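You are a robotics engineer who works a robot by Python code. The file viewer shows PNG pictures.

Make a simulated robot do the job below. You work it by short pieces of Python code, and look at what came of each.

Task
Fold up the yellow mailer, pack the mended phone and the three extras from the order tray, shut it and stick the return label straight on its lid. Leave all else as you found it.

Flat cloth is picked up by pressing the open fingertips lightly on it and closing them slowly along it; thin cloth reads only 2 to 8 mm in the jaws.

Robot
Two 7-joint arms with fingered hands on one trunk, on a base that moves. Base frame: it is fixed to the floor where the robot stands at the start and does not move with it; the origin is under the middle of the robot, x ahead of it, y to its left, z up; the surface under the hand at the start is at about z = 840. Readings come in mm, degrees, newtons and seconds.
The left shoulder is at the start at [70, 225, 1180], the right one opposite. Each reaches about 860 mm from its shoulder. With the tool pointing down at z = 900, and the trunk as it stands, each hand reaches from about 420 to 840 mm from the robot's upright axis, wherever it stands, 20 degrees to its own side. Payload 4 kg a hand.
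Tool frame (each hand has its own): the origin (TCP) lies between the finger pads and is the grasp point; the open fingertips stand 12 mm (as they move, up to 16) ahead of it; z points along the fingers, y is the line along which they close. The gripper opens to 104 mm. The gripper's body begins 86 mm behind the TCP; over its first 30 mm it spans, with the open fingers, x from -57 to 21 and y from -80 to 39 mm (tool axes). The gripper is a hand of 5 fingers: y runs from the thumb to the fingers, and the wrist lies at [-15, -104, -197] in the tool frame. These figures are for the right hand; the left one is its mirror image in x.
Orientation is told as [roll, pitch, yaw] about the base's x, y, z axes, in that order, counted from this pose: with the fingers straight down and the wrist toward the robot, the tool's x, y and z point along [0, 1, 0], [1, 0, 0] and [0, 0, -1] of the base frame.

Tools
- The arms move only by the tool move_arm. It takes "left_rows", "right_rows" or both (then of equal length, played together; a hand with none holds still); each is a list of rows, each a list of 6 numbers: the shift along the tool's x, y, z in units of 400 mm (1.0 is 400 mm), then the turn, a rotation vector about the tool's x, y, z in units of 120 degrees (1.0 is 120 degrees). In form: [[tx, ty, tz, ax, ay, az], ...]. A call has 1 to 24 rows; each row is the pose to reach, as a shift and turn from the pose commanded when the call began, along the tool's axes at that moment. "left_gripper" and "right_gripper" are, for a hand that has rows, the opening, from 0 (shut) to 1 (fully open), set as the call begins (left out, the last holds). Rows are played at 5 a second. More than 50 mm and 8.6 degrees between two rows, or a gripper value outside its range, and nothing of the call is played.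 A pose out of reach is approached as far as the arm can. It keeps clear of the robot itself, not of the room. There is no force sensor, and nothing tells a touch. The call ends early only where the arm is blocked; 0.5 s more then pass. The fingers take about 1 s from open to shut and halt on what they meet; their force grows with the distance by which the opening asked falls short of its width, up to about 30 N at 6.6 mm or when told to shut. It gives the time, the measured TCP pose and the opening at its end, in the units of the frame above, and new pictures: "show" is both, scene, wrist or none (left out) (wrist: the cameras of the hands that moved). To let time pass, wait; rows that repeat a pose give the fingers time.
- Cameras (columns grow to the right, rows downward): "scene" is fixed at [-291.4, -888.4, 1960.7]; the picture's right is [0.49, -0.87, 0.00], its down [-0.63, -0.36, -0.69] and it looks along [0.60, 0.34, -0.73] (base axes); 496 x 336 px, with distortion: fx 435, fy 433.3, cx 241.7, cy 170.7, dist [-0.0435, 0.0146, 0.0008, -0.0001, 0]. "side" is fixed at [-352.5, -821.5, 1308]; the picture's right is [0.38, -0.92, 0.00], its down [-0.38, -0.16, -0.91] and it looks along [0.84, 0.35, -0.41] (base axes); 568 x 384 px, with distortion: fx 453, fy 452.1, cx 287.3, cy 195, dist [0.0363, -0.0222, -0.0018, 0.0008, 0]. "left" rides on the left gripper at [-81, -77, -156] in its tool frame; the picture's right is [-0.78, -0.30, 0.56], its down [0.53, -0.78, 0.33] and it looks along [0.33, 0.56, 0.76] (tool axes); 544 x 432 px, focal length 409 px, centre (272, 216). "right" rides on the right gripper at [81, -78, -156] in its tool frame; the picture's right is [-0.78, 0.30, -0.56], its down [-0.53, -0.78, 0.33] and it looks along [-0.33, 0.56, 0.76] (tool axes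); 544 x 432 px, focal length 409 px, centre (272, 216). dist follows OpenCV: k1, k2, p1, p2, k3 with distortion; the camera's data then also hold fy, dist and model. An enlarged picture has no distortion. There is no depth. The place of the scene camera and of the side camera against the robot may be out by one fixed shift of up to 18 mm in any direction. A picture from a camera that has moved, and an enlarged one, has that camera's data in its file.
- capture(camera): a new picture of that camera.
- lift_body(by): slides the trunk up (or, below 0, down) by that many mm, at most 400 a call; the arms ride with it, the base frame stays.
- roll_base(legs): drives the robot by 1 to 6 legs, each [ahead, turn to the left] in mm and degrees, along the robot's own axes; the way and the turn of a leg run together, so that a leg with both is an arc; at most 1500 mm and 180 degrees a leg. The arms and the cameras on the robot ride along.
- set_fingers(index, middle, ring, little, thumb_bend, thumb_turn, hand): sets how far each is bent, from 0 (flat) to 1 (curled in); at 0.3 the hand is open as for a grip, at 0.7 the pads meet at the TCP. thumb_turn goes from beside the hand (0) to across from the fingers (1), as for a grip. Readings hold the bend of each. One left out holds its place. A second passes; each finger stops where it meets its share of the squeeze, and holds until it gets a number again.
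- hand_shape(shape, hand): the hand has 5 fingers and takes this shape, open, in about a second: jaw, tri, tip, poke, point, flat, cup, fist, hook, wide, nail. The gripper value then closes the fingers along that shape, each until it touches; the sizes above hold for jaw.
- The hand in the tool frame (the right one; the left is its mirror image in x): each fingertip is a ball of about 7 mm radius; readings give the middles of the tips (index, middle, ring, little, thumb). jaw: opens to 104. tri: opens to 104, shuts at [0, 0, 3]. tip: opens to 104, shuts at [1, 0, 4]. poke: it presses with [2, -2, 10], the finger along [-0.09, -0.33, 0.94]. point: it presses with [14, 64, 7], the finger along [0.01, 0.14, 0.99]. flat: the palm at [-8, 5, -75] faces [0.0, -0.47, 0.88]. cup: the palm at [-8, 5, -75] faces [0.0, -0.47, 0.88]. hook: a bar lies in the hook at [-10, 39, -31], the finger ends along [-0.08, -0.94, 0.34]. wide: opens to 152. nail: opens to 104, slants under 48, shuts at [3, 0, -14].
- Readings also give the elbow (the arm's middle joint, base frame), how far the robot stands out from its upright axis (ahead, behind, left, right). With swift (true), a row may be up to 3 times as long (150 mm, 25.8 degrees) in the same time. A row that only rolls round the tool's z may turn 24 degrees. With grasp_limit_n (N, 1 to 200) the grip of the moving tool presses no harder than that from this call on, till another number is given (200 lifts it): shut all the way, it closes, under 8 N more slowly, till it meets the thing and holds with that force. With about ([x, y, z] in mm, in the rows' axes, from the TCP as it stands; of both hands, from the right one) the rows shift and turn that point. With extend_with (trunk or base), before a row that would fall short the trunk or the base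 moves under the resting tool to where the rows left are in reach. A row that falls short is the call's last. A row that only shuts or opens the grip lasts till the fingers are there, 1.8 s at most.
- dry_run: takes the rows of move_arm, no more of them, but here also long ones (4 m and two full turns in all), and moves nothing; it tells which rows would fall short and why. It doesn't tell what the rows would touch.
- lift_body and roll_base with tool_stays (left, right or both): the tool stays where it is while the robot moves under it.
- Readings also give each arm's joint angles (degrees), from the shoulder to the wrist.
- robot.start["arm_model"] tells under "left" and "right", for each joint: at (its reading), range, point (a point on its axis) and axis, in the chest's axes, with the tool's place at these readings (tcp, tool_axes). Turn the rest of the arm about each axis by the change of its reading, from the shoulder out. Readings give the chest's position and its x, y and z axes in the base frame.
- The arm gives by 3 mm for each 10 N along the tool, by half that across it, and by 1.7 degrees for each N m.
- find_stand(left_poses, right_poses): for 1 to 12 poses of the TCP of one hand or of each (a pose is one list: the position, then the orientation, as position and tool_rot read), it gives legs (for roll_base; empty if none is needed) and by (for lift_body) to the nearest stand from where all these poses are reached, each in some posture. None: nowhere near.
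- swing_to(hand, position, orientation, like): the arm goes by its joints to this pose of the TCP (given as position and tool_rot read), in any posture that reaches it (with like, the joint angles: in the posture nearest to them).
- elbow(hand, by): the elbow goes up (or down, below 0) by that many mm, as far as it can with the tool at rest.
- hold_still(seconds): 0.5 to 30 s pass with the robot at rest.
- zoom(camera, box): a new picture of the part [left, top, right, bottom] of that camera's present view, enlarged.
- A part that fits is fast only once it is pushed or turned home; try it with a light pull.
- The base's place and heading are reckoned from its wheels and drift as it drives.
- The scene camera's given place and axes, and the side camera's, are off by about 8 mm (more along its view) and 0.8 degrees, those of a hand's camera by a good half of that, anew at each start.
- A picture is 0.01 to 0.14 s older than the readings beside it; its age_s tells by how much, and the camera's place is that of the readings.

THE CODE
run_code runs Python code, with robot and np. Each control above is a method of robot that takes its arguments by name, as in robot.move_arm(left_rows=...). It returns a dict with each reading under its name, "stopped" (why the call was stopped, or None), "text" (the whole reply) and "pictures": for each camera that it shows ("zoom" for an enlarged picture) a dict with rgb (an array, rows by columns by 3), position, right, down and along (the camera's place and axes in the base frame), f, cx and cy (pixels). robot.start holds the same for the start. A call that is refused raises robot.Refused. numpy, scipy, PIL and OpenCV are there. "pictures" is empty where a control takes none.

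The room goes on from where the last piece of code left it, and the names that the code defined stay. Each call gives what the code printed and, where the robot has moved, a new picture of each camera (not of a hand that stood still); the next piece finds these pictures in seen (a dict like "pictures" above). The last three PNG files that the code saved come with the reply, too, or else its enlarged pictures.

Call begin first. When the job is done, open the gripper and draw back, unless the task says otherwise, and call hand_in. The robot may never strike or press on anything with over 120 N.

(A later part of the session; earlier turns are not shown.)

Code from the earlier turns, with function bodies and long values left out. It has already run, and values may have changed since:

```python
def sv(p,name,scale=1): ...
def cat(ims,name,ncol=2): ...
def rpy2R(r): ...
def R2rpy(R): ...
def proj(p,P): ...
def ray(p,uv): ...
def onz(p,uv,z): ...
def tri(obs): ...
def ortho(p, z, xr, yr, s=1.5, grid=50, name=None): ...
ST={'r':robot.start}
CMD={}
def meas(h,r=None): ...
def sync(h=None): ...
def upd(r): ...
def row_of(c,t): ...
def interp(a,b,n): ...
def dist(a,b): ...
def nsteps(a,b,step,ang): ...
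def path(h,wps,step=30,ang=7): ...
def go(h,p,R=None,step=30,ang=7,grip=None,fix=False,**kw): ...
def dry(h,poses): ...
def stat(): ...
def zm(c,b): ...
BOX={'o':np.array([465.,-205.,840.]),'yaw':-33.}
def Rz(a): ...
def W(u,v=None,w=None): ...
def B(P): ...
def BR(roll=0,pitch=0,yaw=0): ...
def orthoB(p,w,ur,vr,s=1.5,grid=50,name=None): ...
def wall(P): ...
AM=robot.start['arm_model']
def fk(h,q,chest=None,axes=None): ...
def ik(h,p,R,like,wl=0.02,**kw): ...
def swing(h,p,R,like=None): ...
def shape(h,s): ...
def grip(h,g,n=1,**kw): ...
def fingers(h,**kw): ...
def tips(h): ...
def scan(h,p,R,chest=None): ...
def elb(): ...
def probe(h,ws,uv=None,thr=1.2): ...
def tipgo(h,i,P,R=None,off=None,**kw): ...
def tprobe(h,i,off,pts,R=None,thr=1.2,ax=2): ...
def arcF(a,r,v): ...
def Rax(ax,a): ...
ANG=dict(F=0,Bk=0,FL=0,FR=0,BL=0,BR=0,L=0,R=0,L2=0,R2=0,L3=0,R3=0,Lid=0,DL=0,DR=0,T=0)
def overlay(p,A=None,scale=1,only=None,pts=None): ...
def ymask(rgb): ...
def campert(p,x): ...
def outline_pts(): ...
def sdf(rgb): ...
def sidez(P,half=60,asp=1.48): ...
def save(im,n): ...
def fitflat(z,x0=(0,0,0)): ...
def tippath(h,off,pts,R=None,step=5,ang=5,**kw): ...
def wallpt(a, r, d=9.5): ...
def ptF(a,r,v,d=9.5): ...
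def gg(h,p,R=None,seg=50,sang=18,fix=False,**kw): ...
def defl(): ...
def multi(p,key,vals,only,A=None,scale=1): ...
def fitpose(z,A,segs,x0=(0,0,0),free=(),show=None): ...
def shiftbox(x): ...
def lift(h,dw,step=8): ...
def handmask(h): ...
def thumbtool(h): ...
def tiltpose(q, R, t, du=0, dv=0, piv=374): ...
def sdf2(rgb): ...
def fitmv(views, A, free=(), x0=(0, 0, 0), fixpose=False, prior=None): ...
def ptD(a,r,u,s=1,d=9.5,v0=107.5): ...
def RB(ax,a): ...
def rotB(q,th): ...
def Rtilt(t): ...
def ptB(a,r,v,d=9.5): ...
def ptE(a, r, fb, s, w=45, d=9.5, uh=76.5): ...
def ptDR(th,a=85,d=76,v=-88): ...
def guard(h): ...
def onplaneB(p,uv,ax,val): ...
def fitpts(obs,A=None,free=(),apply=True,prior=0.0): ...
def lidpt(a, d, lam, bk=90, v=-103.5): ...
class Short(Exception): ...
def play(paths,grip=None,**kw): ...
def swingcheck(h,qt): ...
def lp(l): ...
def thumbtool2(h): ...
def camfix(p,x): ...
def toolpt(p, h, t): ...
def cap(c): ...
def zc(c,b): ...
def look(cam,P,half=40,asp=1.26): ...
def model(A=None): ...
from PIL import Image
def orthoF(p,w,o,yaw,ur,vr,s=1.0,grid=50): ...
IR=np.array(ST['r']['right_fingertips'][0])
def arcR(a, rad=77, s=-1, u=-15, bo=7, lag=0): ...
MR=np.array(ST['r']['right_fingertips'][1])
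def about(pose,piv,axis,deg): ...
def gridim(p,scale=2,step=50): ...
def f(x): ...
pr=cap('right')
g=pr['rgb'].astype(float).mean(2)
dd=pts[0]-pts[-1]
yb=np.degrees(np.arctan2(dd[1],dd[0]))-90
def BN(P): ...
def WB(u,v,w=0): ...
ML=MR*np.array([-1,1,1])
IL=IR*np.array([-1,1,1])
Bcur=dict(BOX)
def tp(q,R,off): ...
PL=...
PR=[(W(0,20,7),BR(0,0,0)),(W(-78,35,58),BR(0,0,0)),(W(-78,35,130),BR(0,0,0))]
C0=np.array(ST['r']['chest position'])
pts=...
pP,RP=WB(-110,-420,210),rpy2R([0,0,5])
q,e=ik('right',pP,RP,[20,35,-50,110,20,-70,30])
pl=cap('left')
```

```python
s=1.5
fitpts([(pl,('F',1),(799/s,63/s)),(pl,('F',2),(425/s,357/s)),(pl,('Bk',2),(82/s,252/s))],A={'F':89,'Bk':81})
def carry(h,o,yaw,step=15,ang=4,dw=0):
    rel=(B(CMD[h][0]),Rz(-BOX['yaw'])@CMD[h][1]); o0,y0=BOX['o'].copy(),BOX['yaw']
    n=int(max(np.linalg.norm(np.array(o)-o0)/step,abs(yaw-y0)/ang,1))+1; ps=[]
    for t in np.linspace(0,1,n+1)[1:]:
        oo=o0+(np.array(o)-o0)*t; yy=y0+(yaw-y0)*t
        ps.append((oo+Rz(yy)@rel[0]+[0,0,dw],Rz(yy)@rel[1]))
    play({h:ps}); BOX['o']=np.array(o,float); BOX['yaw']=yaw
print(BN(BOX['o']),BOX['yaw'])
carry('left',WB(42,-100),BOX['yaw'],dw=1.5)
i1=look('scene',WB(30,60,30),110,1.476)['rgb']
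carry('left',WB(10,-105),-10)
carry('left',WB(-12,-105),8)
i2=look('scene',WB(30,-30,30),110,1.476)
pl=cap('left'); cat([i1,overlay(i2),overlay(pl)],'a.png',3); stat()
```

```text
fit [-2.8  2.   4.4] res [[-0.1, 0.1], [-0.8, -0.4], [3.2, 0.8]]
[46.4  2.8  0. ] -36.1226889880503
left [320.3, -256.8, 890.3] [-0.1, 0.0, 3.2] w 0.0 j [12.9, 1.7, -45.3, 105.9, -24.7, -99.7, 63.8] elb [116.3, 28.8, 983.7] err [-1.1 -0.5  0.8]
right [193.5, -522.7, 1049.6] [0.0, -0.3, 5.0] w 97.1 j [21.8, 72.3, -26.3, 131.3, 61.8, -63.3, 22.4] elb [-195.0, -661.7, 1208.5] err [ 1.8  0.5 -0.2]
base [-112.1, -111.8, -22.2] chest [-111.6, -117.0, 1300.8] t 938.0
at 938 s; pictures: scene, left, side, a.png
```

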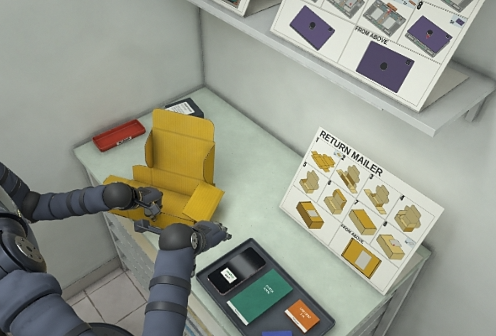

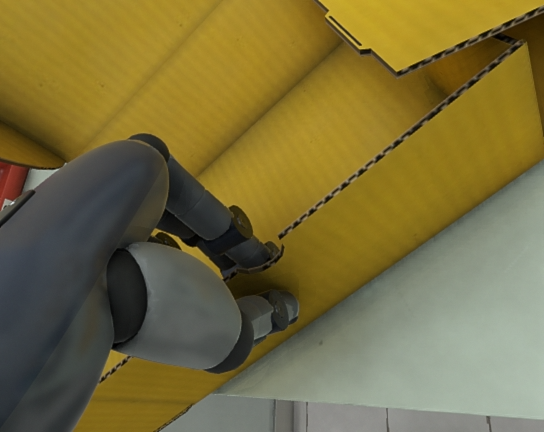

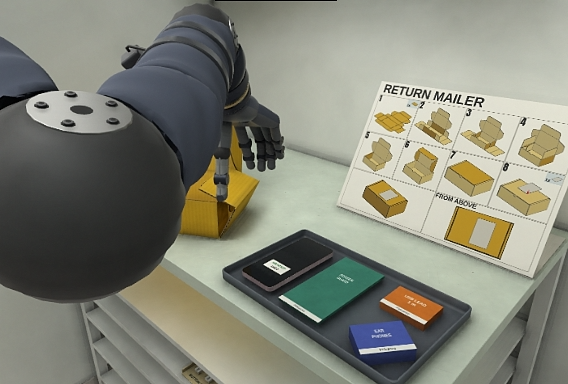

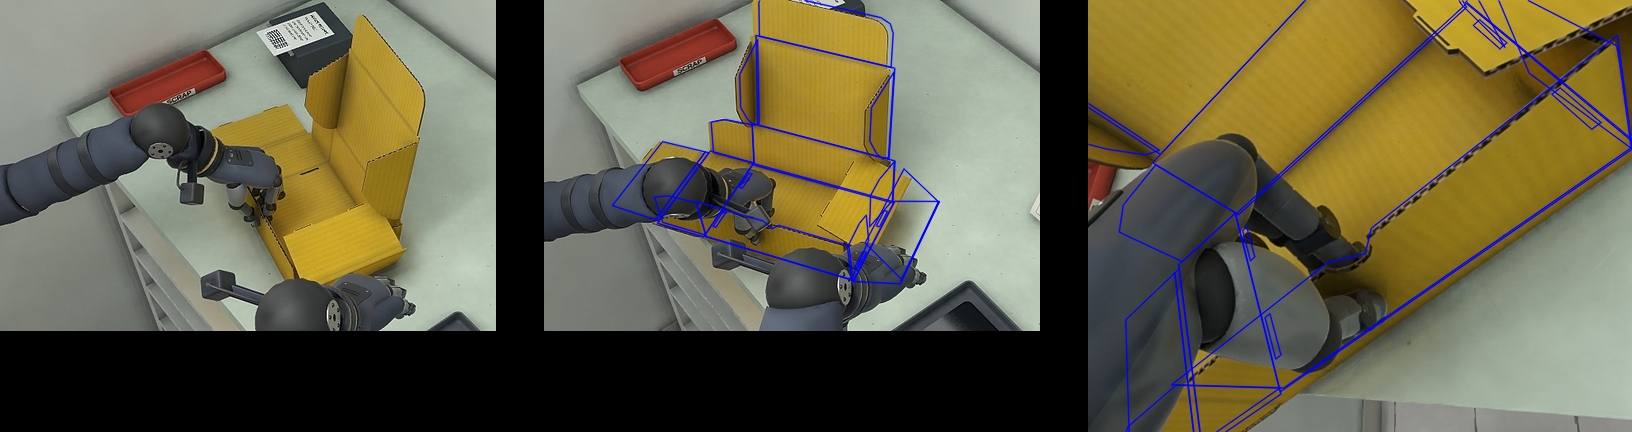

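```python
lift('left',-1.5); grip('left',0.5,n=3,grasp_limit_n=200)
lift('left',110,20)
sync('left'); gg('left',WB(-120,20,190),rpy2R([0,0,-30]))
PL=[tp((-30,292,-6),BR(0,-9,-65),ML),tp((-20,144,44),BR(0,0,-70),ML),tp((-60,185,-8),BR(0,-9,-65),ML),tp((95,174,35),BR(0,-25,-85),IL),tp((-90,174,35),BR(0,-25,-85),IL),(W(-45,112,25),BR(0,0,-90)),(W(-45,112,130),BR(0,0,-90))]
PR=[(W(0,20,7),BR(0,0,0)),(W(0,50,130),BR(0,0,0)),(W(-45,-112,25),BR(0,0,90))]
C0=np.array(ST['r']['chest position'])
for back,rt in ((0,0),(80,70)):
    C=C0+Rz(-22.2)@np.array([-back,-rt,0]); print('back',back,rt)
    for h,PP,like in (('left',PL,[10,20,-10,100,60,-55,-40]),('right',PR,[20,35,-50,100,20,-60,30])):
        for p,R in PP:
            q,e=ik(h,p,R,like,chest=C); pts=fk(h,q,chest=C)[2]
            print(h,q.round(),round(e,1),'elb',BN(pts[3]).round(),'wrist',BN(pts[5]).round(),'wall',wall(pts[3]).round())
stat()
```

```text
back 0 0
left [-51.  72. -11. 111.  64.   5. -22.] 0.0 elb [-529.  388.  378.] wrist [-369.  277.  136.] wall -0.0
left [-23.  26.   2. 126.  42. -68. -28.] 0.0 elb [-555.  224.  180.] wrist [-256.  152.  222.] wall 164.0
left [-40.  20.   6. 119.  52. -43. -47.] 0.0 elb [-644.  192.  209.] wrist [-343.  169.  134.] wall 195.0
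left [  4.  28.   9.  78.  87. -70. -81.] 0.0 elb [-421.  229.  172.] wrist [-121.  305.  143.] wall 159.0
left [-29.  21.  12. 112.  84. -59. -77.] 0.0 elb [-590.  201.  183.] wrist [-282.  215.  143.] wall 186.0
left [  5.  26. -21. 110.  46. -73. -32.] 0.0 elb [-414.  210.  163.] wrist [-143.   70.  222.] wall 178.0
left [ 14.  29. -19. 122.  51. -87. -21.] 0.0 elb [-370.  225.  181.] wrist [-143.   70.  327.] wall 164.0
right [ 32.   7. -58.  84.  13. -63.  29.] 0.0 elb [-291. -400.  187.] wrist [-106. -151.  204.] wall 789.0
right [ 40.   3. -57.  97.  17. -83.  33.] 0.0 elb [-253. -383.  215.] wrist [-120. -125.  327.] wall 772.0
right [ 47.   8. -39.  51.  70. -93. -96.] 0.0 elb [-224. -416.  248.] wrist [  67. -309.  222.] wall 805.0
back 80 70
left [-27.  28.  26.  96.  78. -59. -69.] 0.0 elb [-654.  170.  195.] wrist [-369.  277.  136.] wall 218.0
left [ -9.  35.   2. 109.  55. -67. -33.] 0.0 elb [-562.  199.  192.] wrist [-256.  152.  222.] wall 189.0
left [-25.  27.   9. 106.  63. -48. -50.] 0.0 elb [-649.  163.  189.] wrist [-343.  169.  134.] wall 225.0
left [ 28.  30.   8.  44.  86. -77. -95.] 0.0 elb [-390.  170.  219.] wrist [-121.  305.  143.] wall 219.0
left [-12.  26.  14.  95.  88. -68. -79.] 0.0 elb [-586.  155.  168.] wrist [-282.  215.  143.] wall 233.0
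left [ 17.  29. -18.  92.  58. -72. -44.] 0.0 elb [-439.  157.  186.] wrist [-143.   70.  222.] wall 231.0
left [ 24.  32. -16. 103.  61. -84. -33.] 0.0 elb [-411.  176.  210.] wrist [-143.   70.  327.] wall 213.0
right [ 44. -10. -57.  51.  17. -52.  24.] 0.0 elb [-320. -373.  239.] wrist [-106. -151.  204.] wall 762.0
right [ 50. -11. -55.  67.  19. -72.  28.] 0.0 elb [-298. -372.  265.] wrist [-120. -125.  327.] wall 761.0
right [  65.  -11.  -26.    7.   56.  -79. -113.] 23.5 elb [-253. -377.  343.] wrist [  30. -315.  232.] wall 766.0
left [341.3, -109.2, 1032.2] [0.2, -0.1, -30.1] w 51.4 j [11.8, 23.1, -16.0, 140.6, 17.9, -106.6, 24.3] elb [160.8, 151.7, 1004.5] err [ 1.2 -0.9  2.2]
right [192.5, -522.6, 1048.3] [0.0, -0.3, 5.0] w 97.1 j [21.8, 72.3, -26.3, 131.3, 61.8, -63.3, 22.4] elb [-195.0, -661.7, 1208.5] err [ 0.8  0.6 -1.5]
base [-112.1, -111.8, -22.2] chest [-111.1, -116.1, 1300.8] t 948.2
at 948 s; pictures: scene, left, side
```

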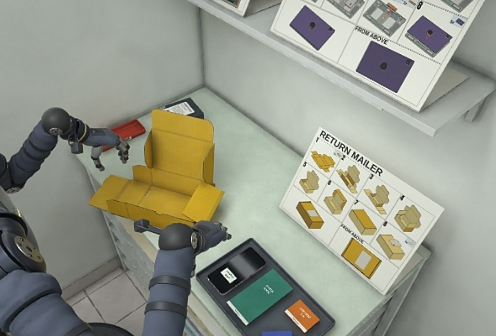

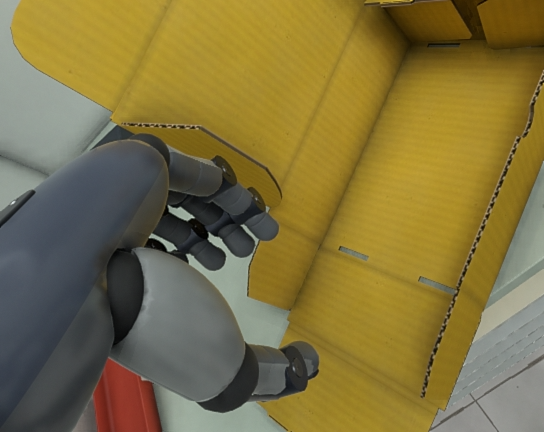

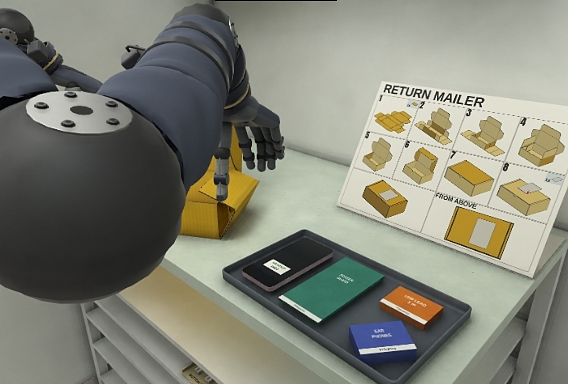

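```python
ANG.update(R=62,RH=104,Bk=81,F=88)
pl=cap('left'); Image.fromarray(overlay(pl,scale=2)).save('a.png'); Image.fromarray(gridim(pl,2)).save('b.png')
M=model(); print({k:M[k].round(1).tolist() for k in ['FL','BL','DL','Lid','L','L3']})
```

```text
{'FL': [[-75.1, 117.0, 5.0], [-75.1, 189.0, 5.0], [-77.1, 189.0, 61.9], [-77.5, 163.0, 73.9], [-77.6, 117.0, 76.9]], 'BL': [[75.5, 117.0, 5.1], [75.5, 189.0, 5.1], [84.4, 189.0, 61.4], [86.3, 163.0, 73.2], [86.8, 117.0, 76.2]], 'DL': [[89.2, 106.0, 80.4], [71.8, 103.6, 92.1], [53.9, 100.8, 118.2], [36.4, 97.8, 156.5], [47.1, 97.8, 208.4], [117.5, 106.0, 218.5]], 'Lid': [[87.2, -107.5, 78.7], [117.3, -107.5, 225.7], [117.3, 107.5, 225.7], [87.2, 107.5, 78.7]], 'L': [[-78.0, 119.0, 3.4], [-78.0, 196.5, 3.4], [78.0, 196.5, 3.4], [78.0, 119.0, 3.4]], 'L3': [[-73.5, 203.0, 3.4], [-71.0, 279.0, 3.4], [71.0, 279.0, 3.4], [73.5, 203.0, 3.4]]}
at 950 s; pictures: a.png, b.png
```

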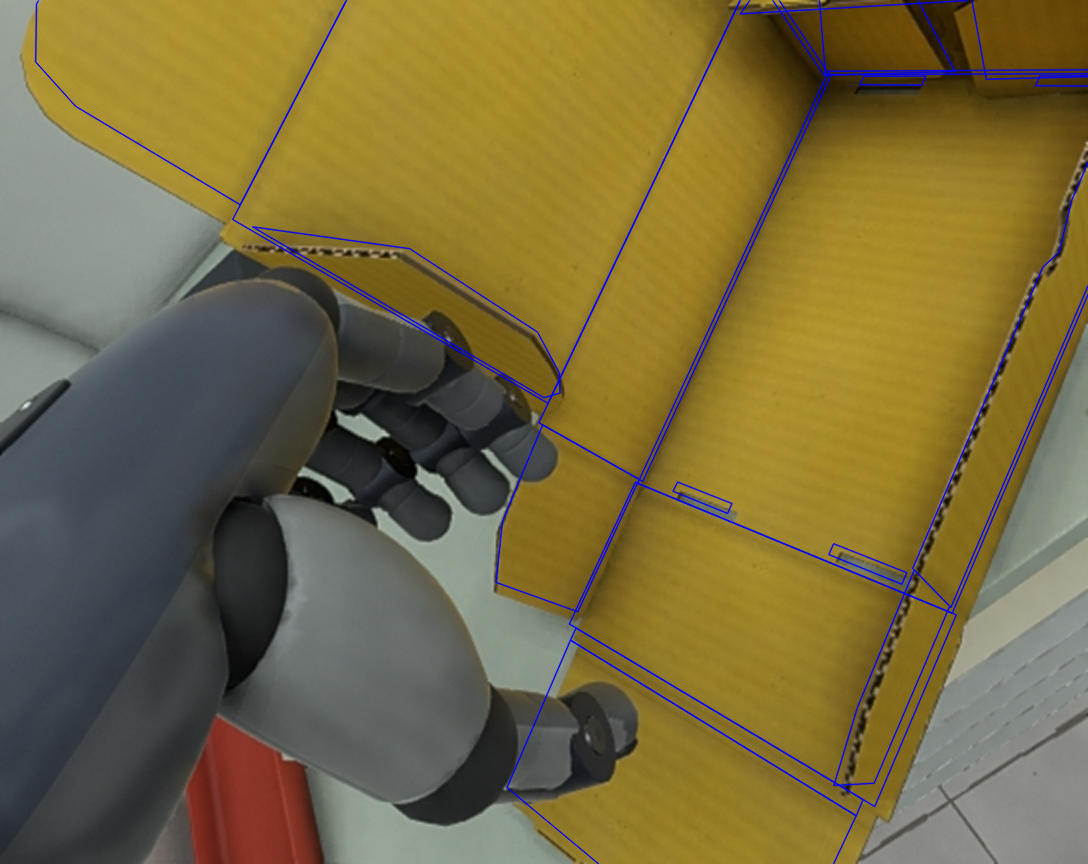

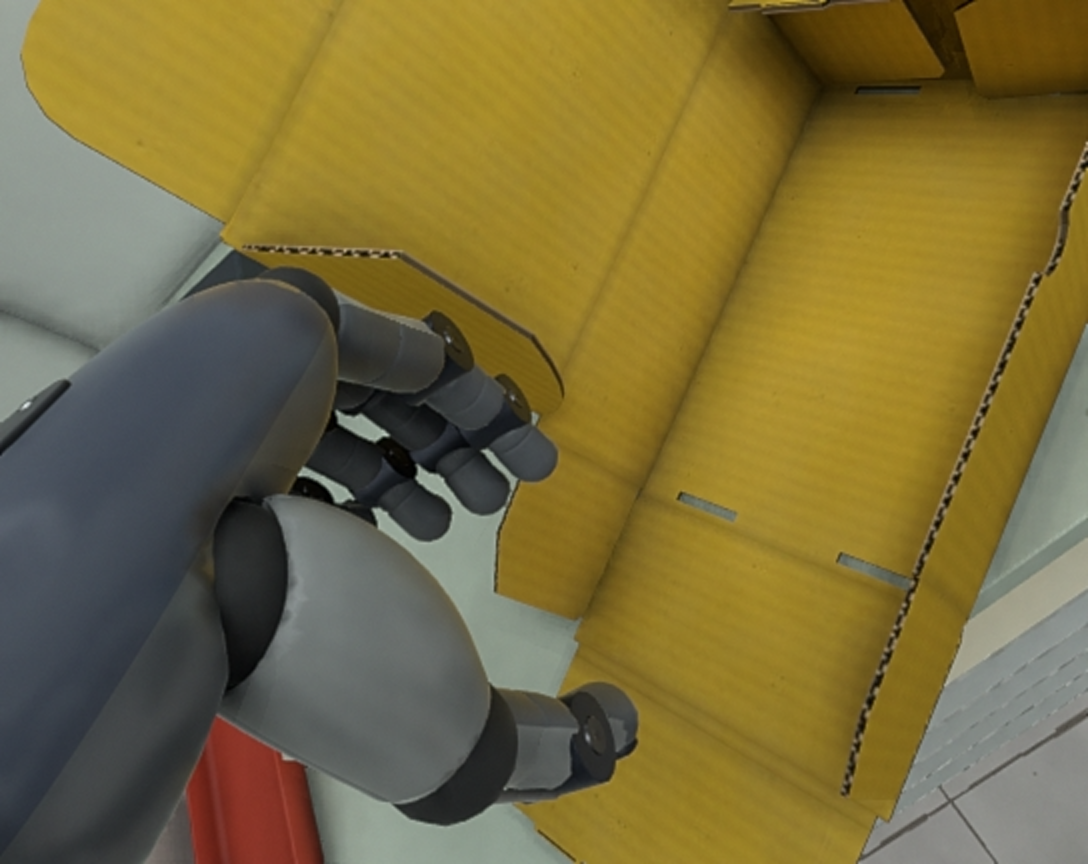

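```python
s=2
fitpts([(pl,(40.5,-113.5,3.4),(888/s,90/s)),(pl,(40.5,113.5,3.4),(707/s,507/s)),(pl,(-25,113.5,3.4),(838/s,559/s)),(pl,('L',1),(890/s,820/s)),(pl,('L',2),(574/s,640/s)),(pl,('FL',2),(846/s,794/s)),(pl,('BL',2),(496/s,592/s)),(pl,('Lid',2),(222/s,238/s)),(pl,('DL',4),(400/s,254/s))],free=('F','Bk','DL'))
print(BOX,BN(BOX['o']))
sync('left'); shape('left','point')
Rl=BR(0,-25,-85)
pp,_=tp((-100,185,130),Rl,IL)
print(B(CMD['left'][0]),B(pp))
gg('left',pp,Rl); stat(); print(elb(), ST['r']['left_fingertips'])
```

```text
fit [-1.7  3.1  1.3 89.7 79.1 98.6] res [[-0.3, -1.2], [-0.5, 0.5], [0.2, -0.2], [-0.2, -0.2], [0.2, -0.7], [-0.5, 0.9], [0.8, 2.0], [0.7, -0.6], [-0.6, -0.2]]
{'o': array([ 394. , -260.9,  840. ]), 'yaw': np.float64(9.28713489123901)} [ -15.  -103.1    0. ]
[-27.5 158.2 192.2] [-90.7 243.2 103.5]
elbow fix 91.0 1079.7 -> 137.0 1048.1
elbow fix 112.0 1085.6 -> 156.0 1055.8
left [264.3, -36.4, 942.0] [-0.4, -25.0, -75.2] w 96.1 j [-35.9, 26.8, 18.7, 129.7, 83.9, -59.3, -60.9] elb [-43.0, 265.1, 1055.8] err [-0.9 -0.8 -1.5]
right [192.3, -523.3, 1048.3] [0.0, -0.3, 5.0] w 97.1 j [21.7, 72.3, -26.3, 131.3, 61.7, -63.2, 22.4] elb [-196.2, -662.1, 1207.7] err [ 0.6 -0.1 -1.5]
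base [-112.1, -111.8, -22.2] chest [-111.6, -117.2, 1301.3] t 959.2
156 [[-13.4, 62.6, 0.4], [9.3, -7.1, -58.3], [25.4, -10.5, -63.2], [37.4, -9.6, -65.8], [-17.8, 31.3, -26.4]]
at 959 s; pictures: scene, left, side
```

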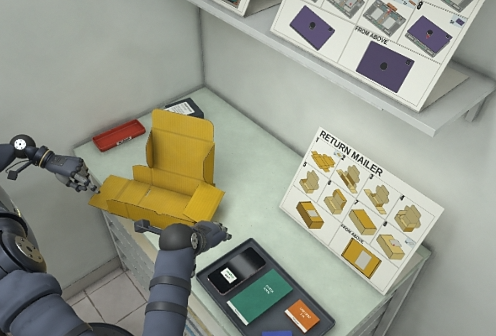

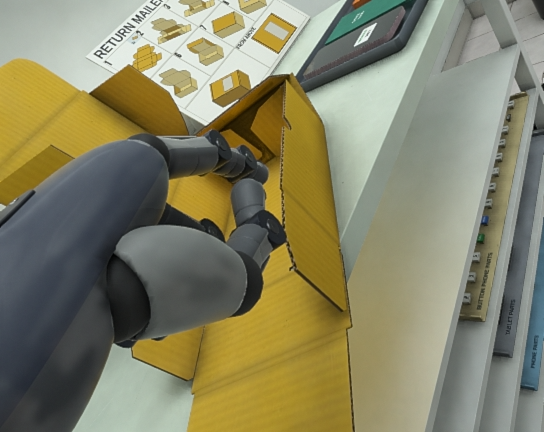

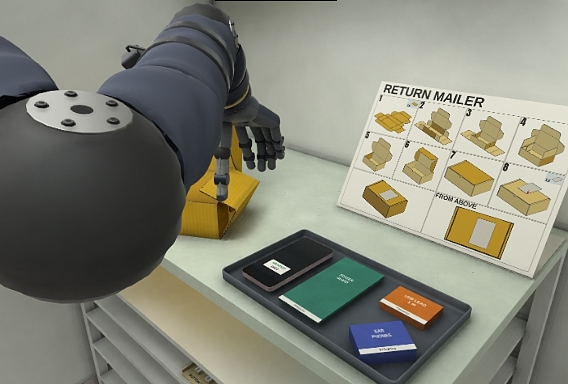

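```python
sync('right'); grip('right',0.55,n=2)
gg('right',W(-70,-130,170),BR(0,0,0))
gg('right',W(-45,5,135),BR(0,0,0))
gg('right',W(-8,10,115),BR(0,0,0),fix=True)
go('right',W(-8,10,40),step=15)
go('right',W(-21,10,22),step=6,fix=True)
pl=cap('left'); pr=cap('right'); cat([overlay(pl,scale=1.5),overlay(pr,scale=1.5)],'a.png'); stat()
```

```text
left [266.0, -35.7, 941.3] [-0.4, -24.9, -75.2] w 96.1 j [-35.9, 27.0, 18.7, 129.8, 83.8, -59.2, -60.5] elb [-45.7, 270.5, 1054.5] err [ 0.8 -0.1 -2.2]
right [371.9, -254.0, 861.3] [-0.4, 0.0, 9.0] w 57.1 j [50.9, 17.2, -84.6, 91.8, 23.7, -59.5, 52.5] elb [69.3, -516.2, 1100.1] err [ 0.2  0.4 -0.7]
base [-112.1, -111.8, -22.2] chest [-112.2, -115.3, 1301.7] t 976.9
at 977 s; pictures: scene, right, side, a.png
```

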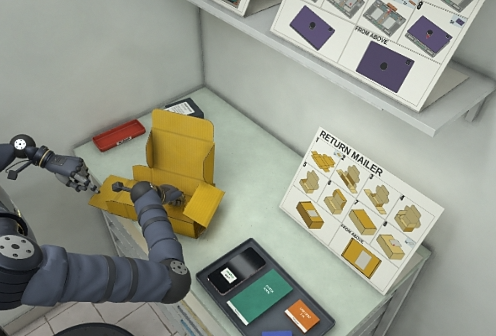

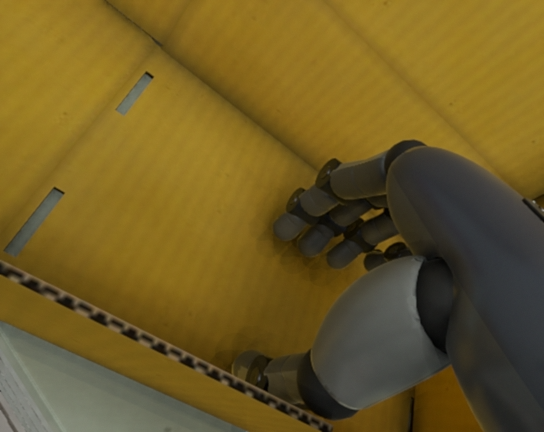

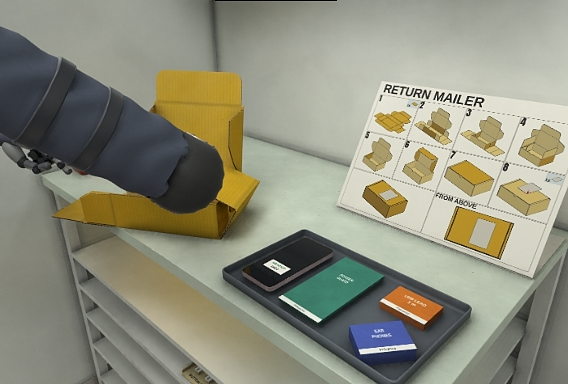

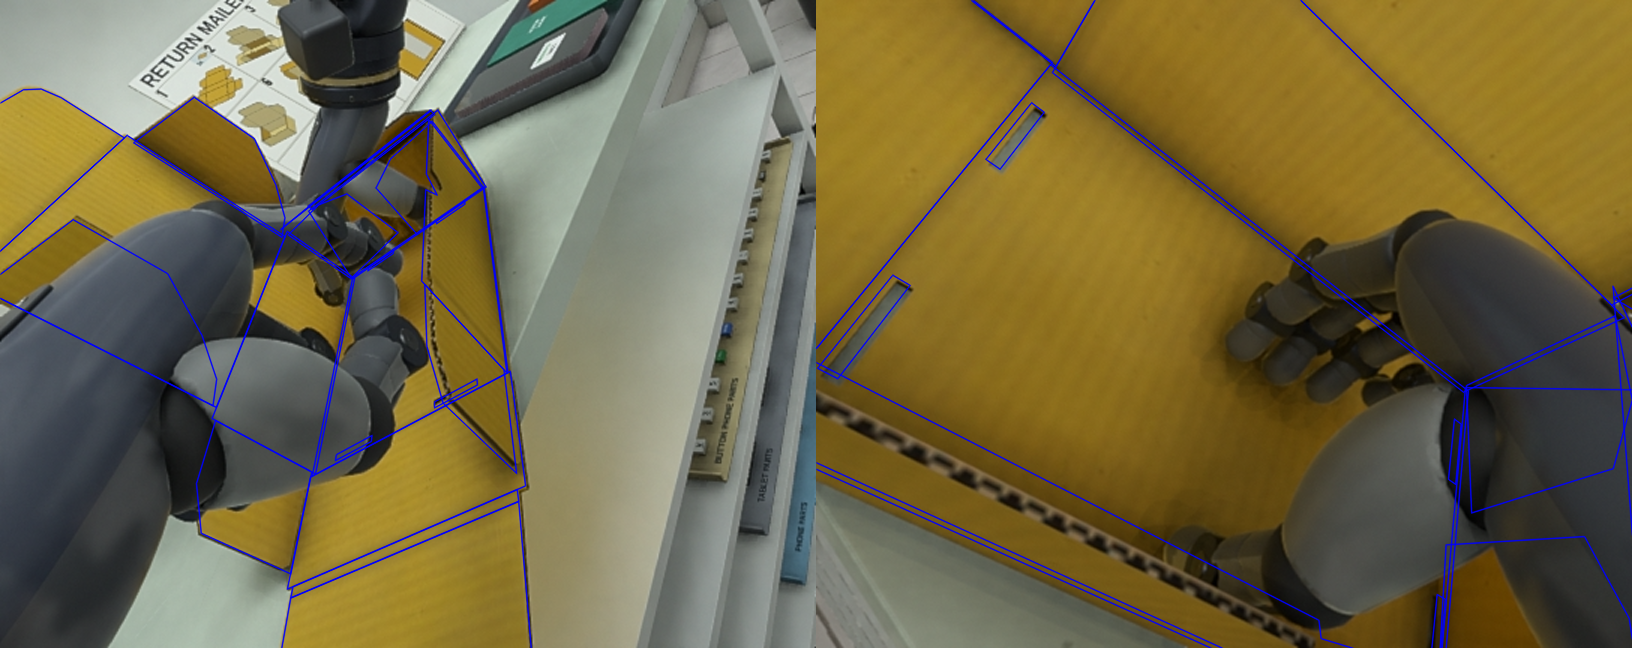

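```python
go('right',W(-22,10,6.5),step=4)
sync('left'); IL=np.array(ST['r']['left_fingertips'][0])
tippath('left',IL,[(-104,178,80),(-102,174,35)],Rl,step=15); guard('left')
print(B(tips('left')).round())
ims=[]
for aa in ((0,12,25,38,50),(63,76,90)):
    tippath('left',IL,[ptE(a,57,-1,1,35) for a in aa],Rl,step=5)
    ims+=[overlay(cap('left'),{'FL':aa[-1]},only=['FL','F']),overlay(cap('right'),{'FL':aa[-1]},only=['FL','F'])]; print(defl(),elb())
cat(ims,'a.png')
```

```text
[[-102.  173.   35.]
 [ -86.  263.   59.]
 [ -71.  269.   62.]
 [ -59.  271.   65.]
 [-109.  212.   47.]]
[array([ 0.5, -0.5,  0.5]), array([1.5, 0.5, 6.6])] 171
[array([-0.9,  0.5,  0.2]), array([ 1.4, -0. ,  6.3])] 178
at 987 s; pictures: scene, right, left, side, a.png
```

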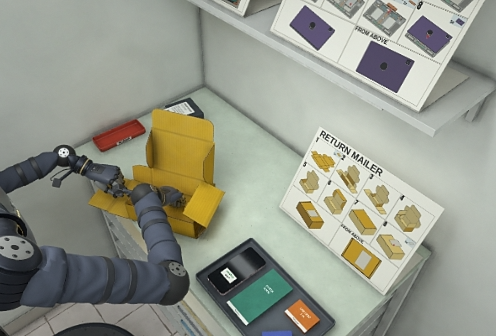

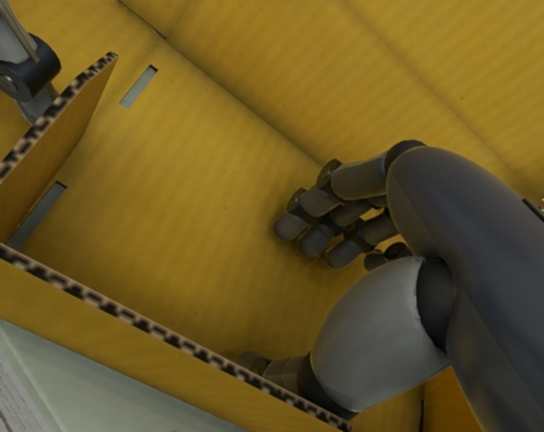

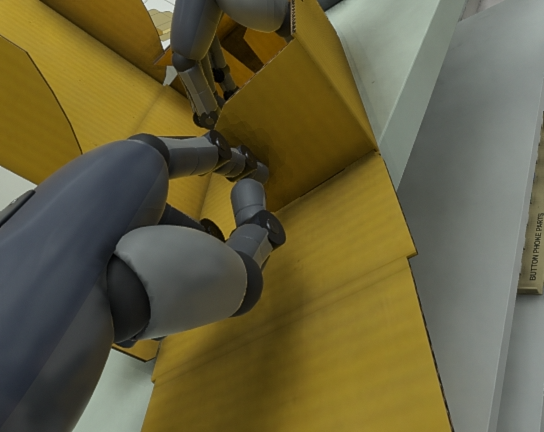

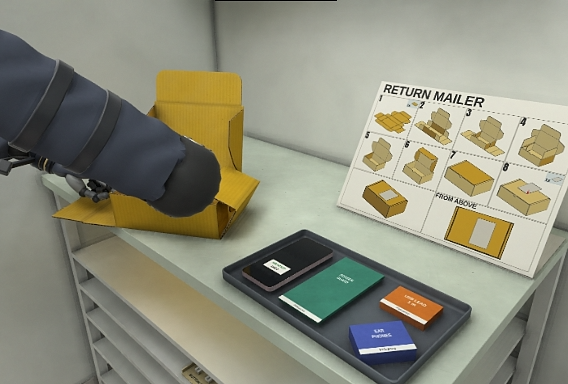

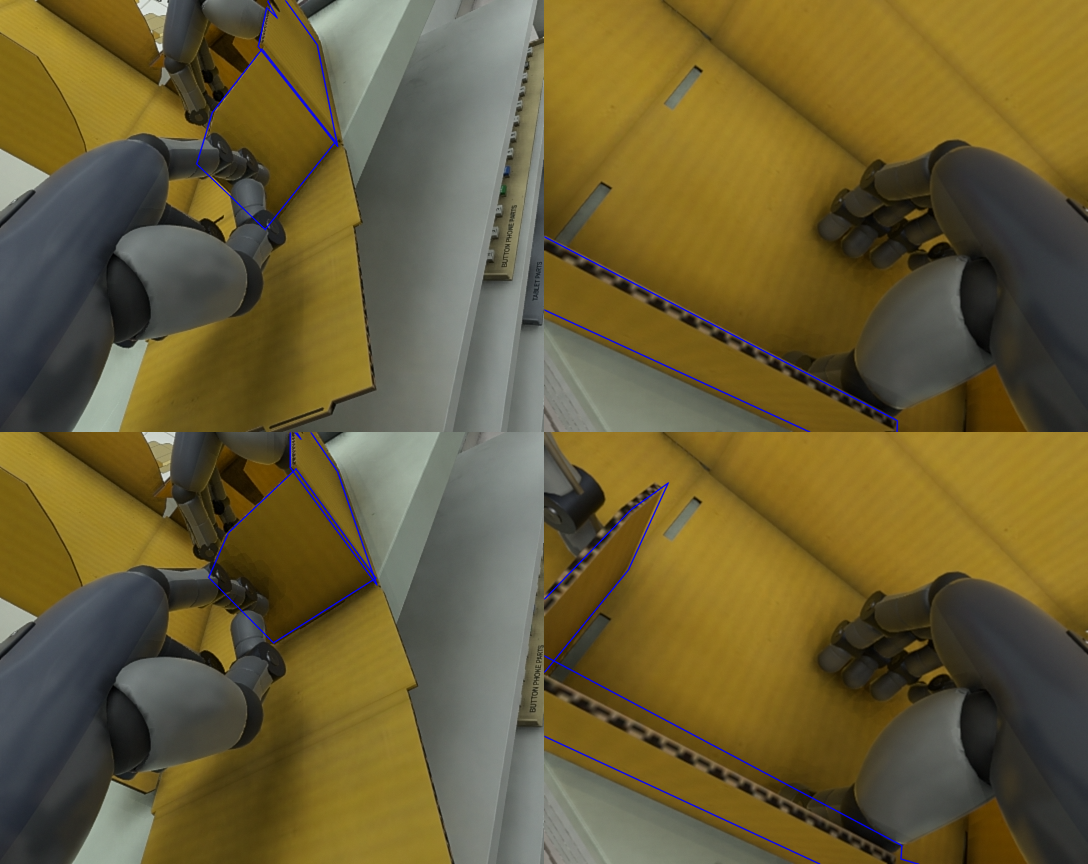

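```python
tippath('left',IL,[ptE(a,57,-1,1,35) for a in (103,116,129)],Rl,step=5)
ims=[multi(cap('right'),'FL',[120,128],['FL'])]; print(defl())
upd(robot.hold_still(seconds=3.5))
tippath('left',IL,[ptE(a,57,-1,1,35) for a in (110,90,75)],Rl,step=8)
upd(robot.hold_still(seconds=1))
ims+=[multi(cap('right'),'FL',[90,96],['FL'])]
cat(ims,'a.png')
```

```text
[array([ 1.6, -0.5, -0. ]), array([1.8, 0.2, 6.4])]
at 995 s; pictures: scene, left, side, a.png
```

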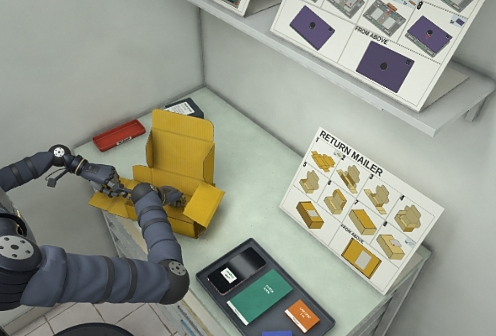

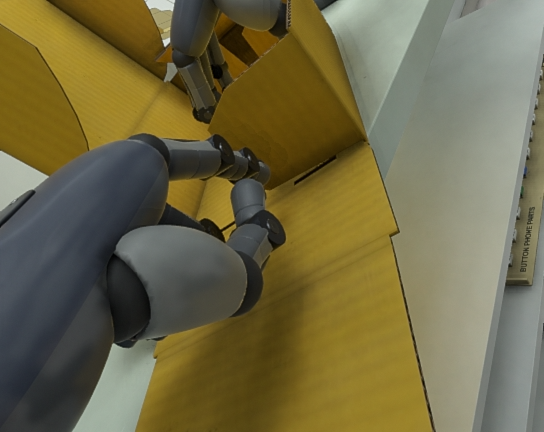

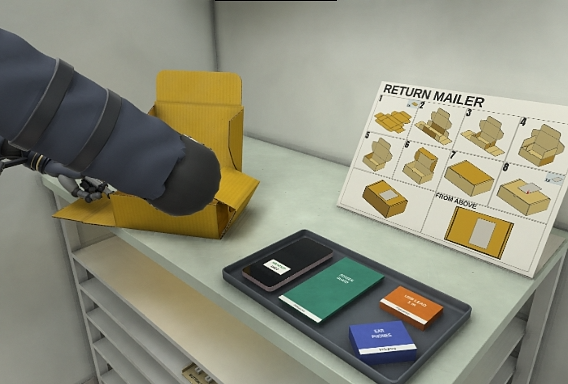

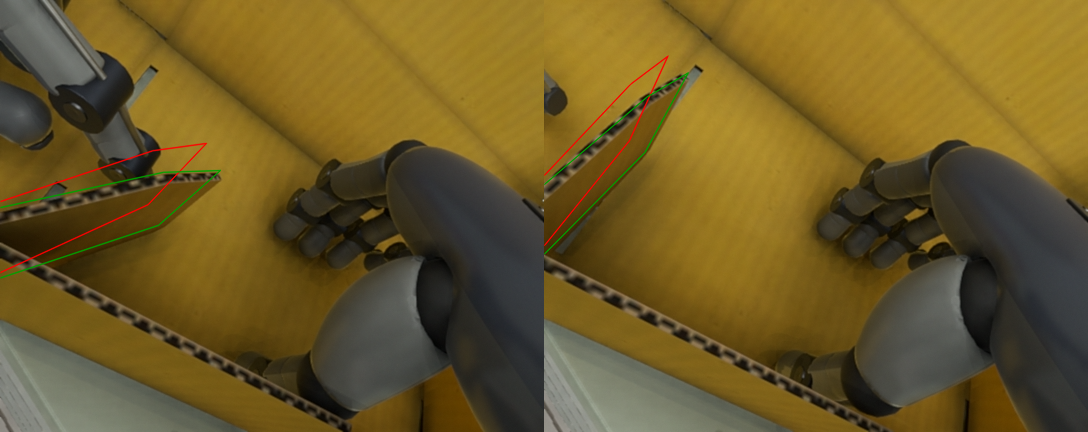

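```python
ANG['FL']=95
go('right',W(-20,10,24),step=6); go('right',W(22,10,24),step=10,fix=True); go('right',W(22,10,6.5),step=4)
tippath('left',IL,[(-15,175,45),(0,180,100)],Rl,step=15); guard('left')
tippath('left',IL,[(55,182,105)],Rl,step=15); guard('left')
tippath('left',IL,[(110,180,100)],Rl,step=15); guard('left')
tippath('left',IL,[(108,174,35)],Rl,step=12); guard('left')
stat(); print(elb())
cat([overlay(cap('left')),overlay(cap('right')),overlay(look('scene',W(40,100,60),70,1.476))],'a.png',3)
```

```text
left [472.2, -12.2, 850.5] [0.1, -25.0, -75.9] w 0.0 j [4.1, 31.0, 5.9, 77.1, 91.4, -66.3, -81.6] elb [138.7, 209.9, 1022.7] err [0.7 1.1 1.6]
right [416.0, -245.0, 854.5] [0.1, -0.2, 9.4] w 57.3 j [52.6, 10.9, -83.8, 79.3, 27.3, -53.9, 47.9] elb [92.4, -490.0, 1104.3] err [1.9 2.5 8. ]
base [-112.1, -111.8, -22.2] chest [-113.8, -116.3, 1300.9] t 1006.3
144
at 1006 s; pictures: scene, right, left, side, a.png
```

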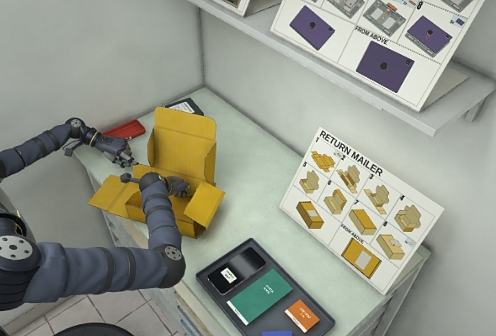

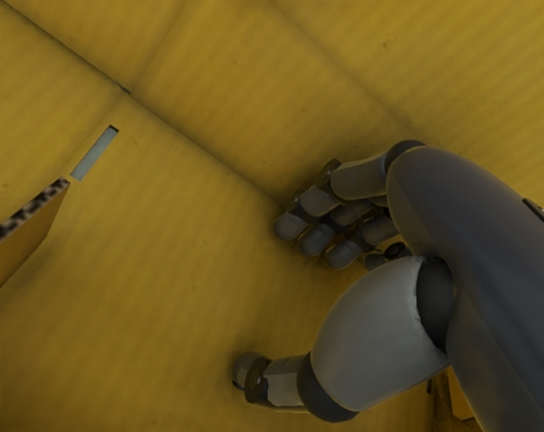

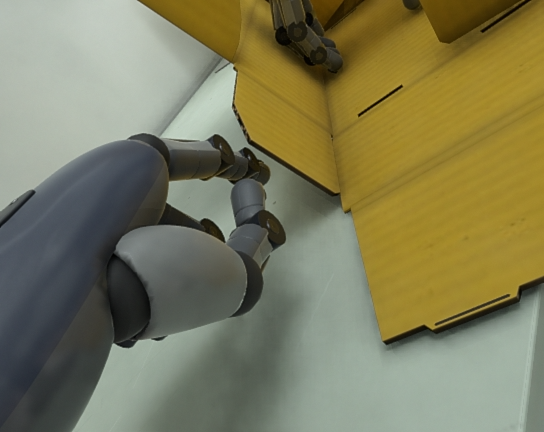

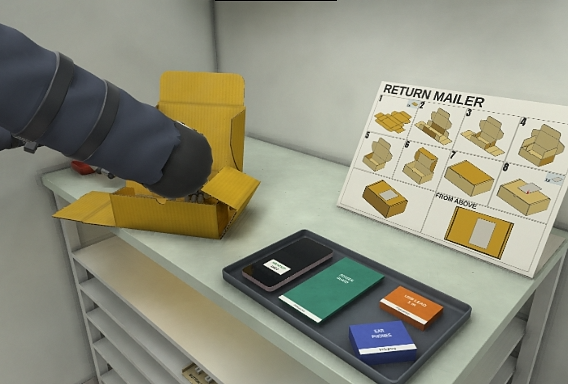

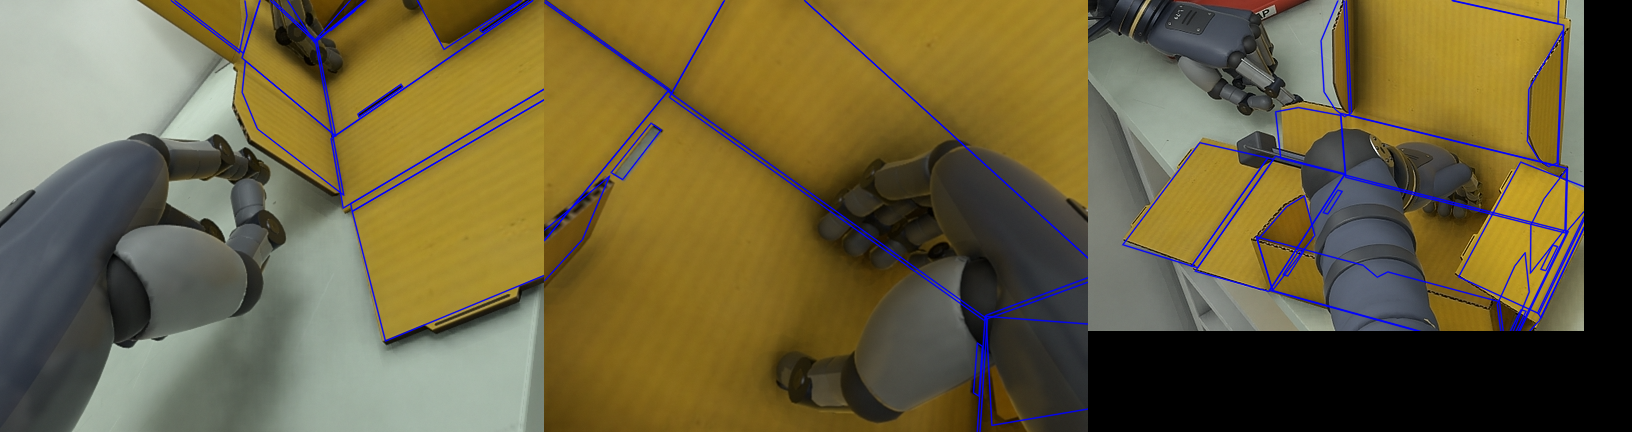

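```python
ANG['Bk']=75
eb=lambda a: tuple(rotB(ptE(a,57,1,1,32),-15))
print(np.round([eb(a) for a in (0,45,90,128)]))
ims=[]
for aa in ((0,12,25,38,50),(63,76,90)):
    tippath('left',IL,[eb(a) for a in aa],Rl,step=5)
    ims+=[overlay(cap('left'),{'BL':aa[-1]},only=['BL','Bk']),overlay(cap('right'),{'BL':aa[-1]},only=['BL','Bk'])]; print(defl(),elb())
cat(ims,'a.png')
```

```text
[[ 93. 174.  29.]
 [ 52. 164.  40.]
 [ 29. 126.  46.]
 [ 35.  89.  44.]]
[array([-0.1, -0.2, -0.9]), array([2.4, 2.6, 8.1])] 153
[array([0.2, 0.3, 1.4]), array([2.5, 2.8, 8.4])] 165
at 1013 s; pictures: scene, left, side, a.png
```

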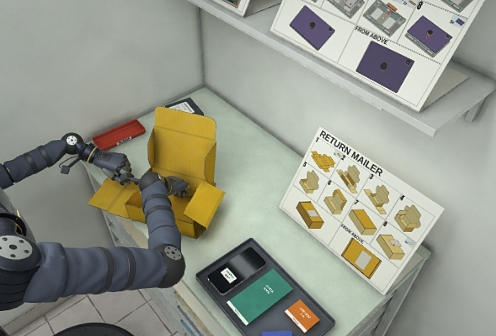

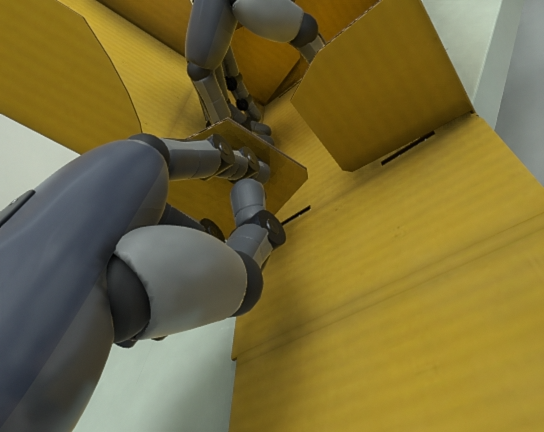

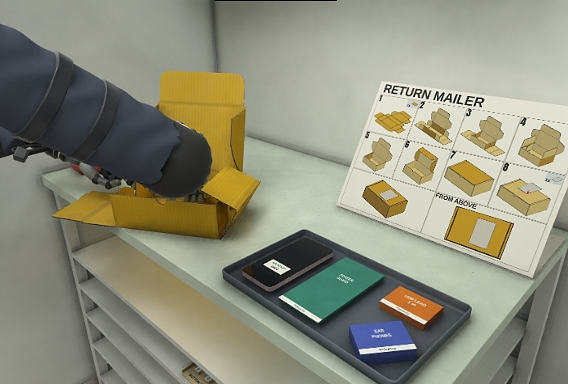

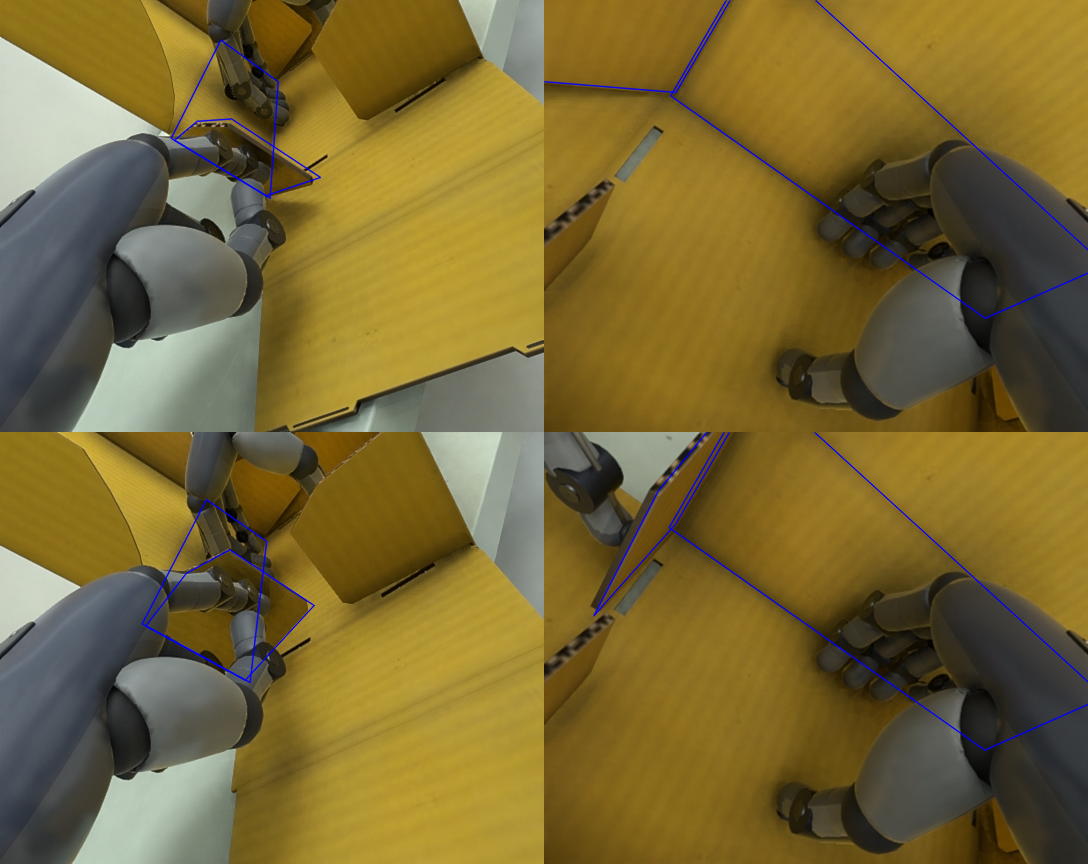

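```python
tippath('left',IL,[eb(a) for a in (103,116,128)],Rl,step=5)
ims=[multi(cap('right'),'BL',[120,128],['BL'])]; print(defl())
upd(robot.hold_still(seconds=3.5))
tippath('left',IL,[eb(a) for a in (110,90,70)],Rl,step=8)
upd(robot.hold_still(seconds=1))
ims+=[multi(cap('right'),'BL',[90,96],['BL'])]
cat(ims,'a.png')
```

```text
[array([-0.7, -0.4,  0.1]), array([2.9, 2.9, 8.5])]
at 1022 s; pictures: scene, left, side, a.png
```

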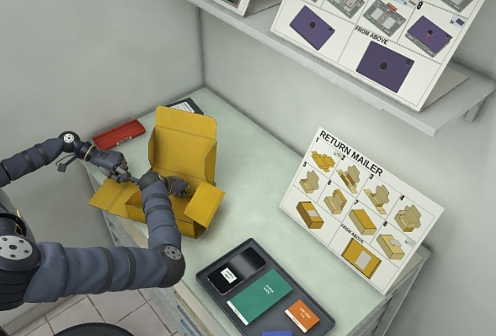

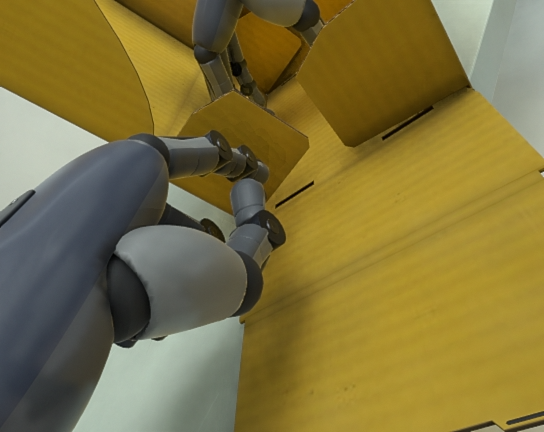

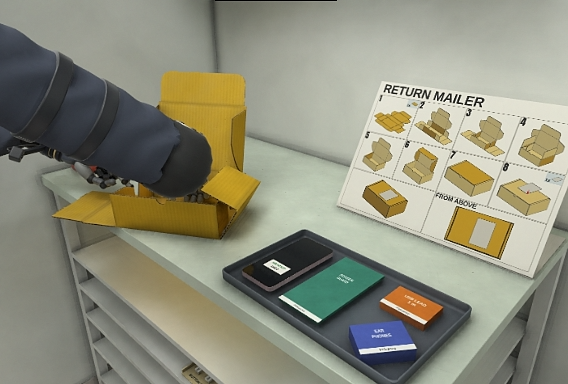

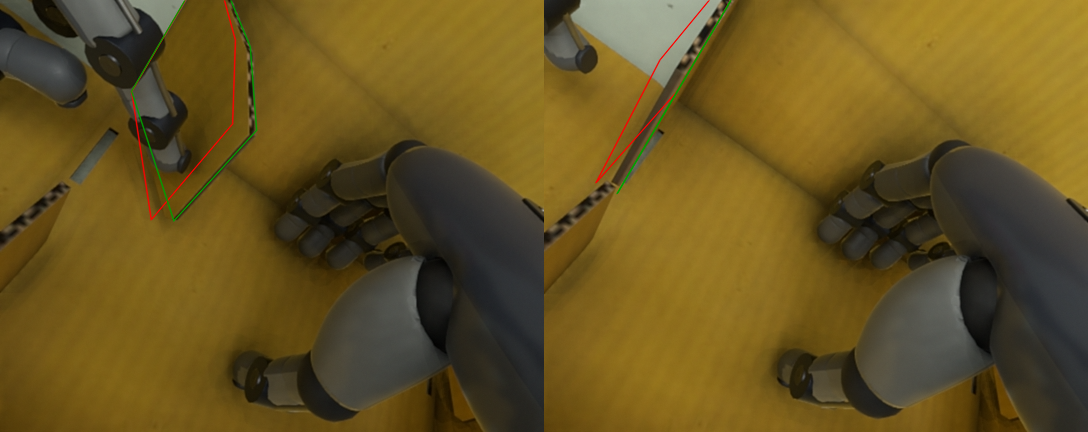

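```python
ANG['BL']=95
tippath('left',IL,[(20,175,60),(-20,200,90)],Rl,step=15); guard('left')
THL=thumbtool2('left'); sync('left')
Rt=BR(0,-22,-72)
print(B(tips('left')).round())
pp,_=tp((-45,305,70),Rt,THL); gg('left',pp,Rt)
pp,_=tp((-45,300,-12),Rt,THL); gg('left',pp,Rt,step=15,fix=True)
print(B(tips('left')).round(),elb()); stat()
cat([overlay(cap('left')),overlay(look('scene',W(0,200,30),60,1.476)),sidez(W(-45,270,10),40)['rgb']],'a.png',3)
```

```text
left [[-4.7, -9.3, -52.8], [10.2, -9.7, -52.9], [23.9, -12.4, -57.0], [34.6, -11.7, -64.1], [-0.8, -31.0, -14.2]] [0.97, 0.97, 0.97, 0.97, 0.39, 1.0]
[[-20. 288. 108.]
 [ -5. 289. 108.]
 [  8. 295. 111.]
 [ 19. 298. 118.]
 [-16. 291.  64.]]
[[-47. 295.  32.]
 [-33. 300.  32.]
 [-21. 308.  35.]
 [-11. 313.  42.]
 [-45. 301. -12.]] 181
left [317.4, -0.8, 826.6] [-0.2, -22.0, -62.7] w 29.4 j [-30.5, 22.2, 14.0, 108.5, 81.6, -48.7, -71.5] elb [-38.4, 237.2, 1032.6] err [-0.1  1.2  0.2]
right [415.8, -244.0, 855.2] [0.3, -0.1, 9.3] w 55.4 j [52.8, 10.7, -83.8, 79.3, 27.7, -54.2, 47.9] elb [97.1, -488.8, 1104.4] err [1.7 3.5 8.7]
base [-112.1, -111.8, -22.2] chest [-113.4, -114.6, 1300.8] t 1033.0
at 1033 s; pictures: scene, left, side, a.png
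```

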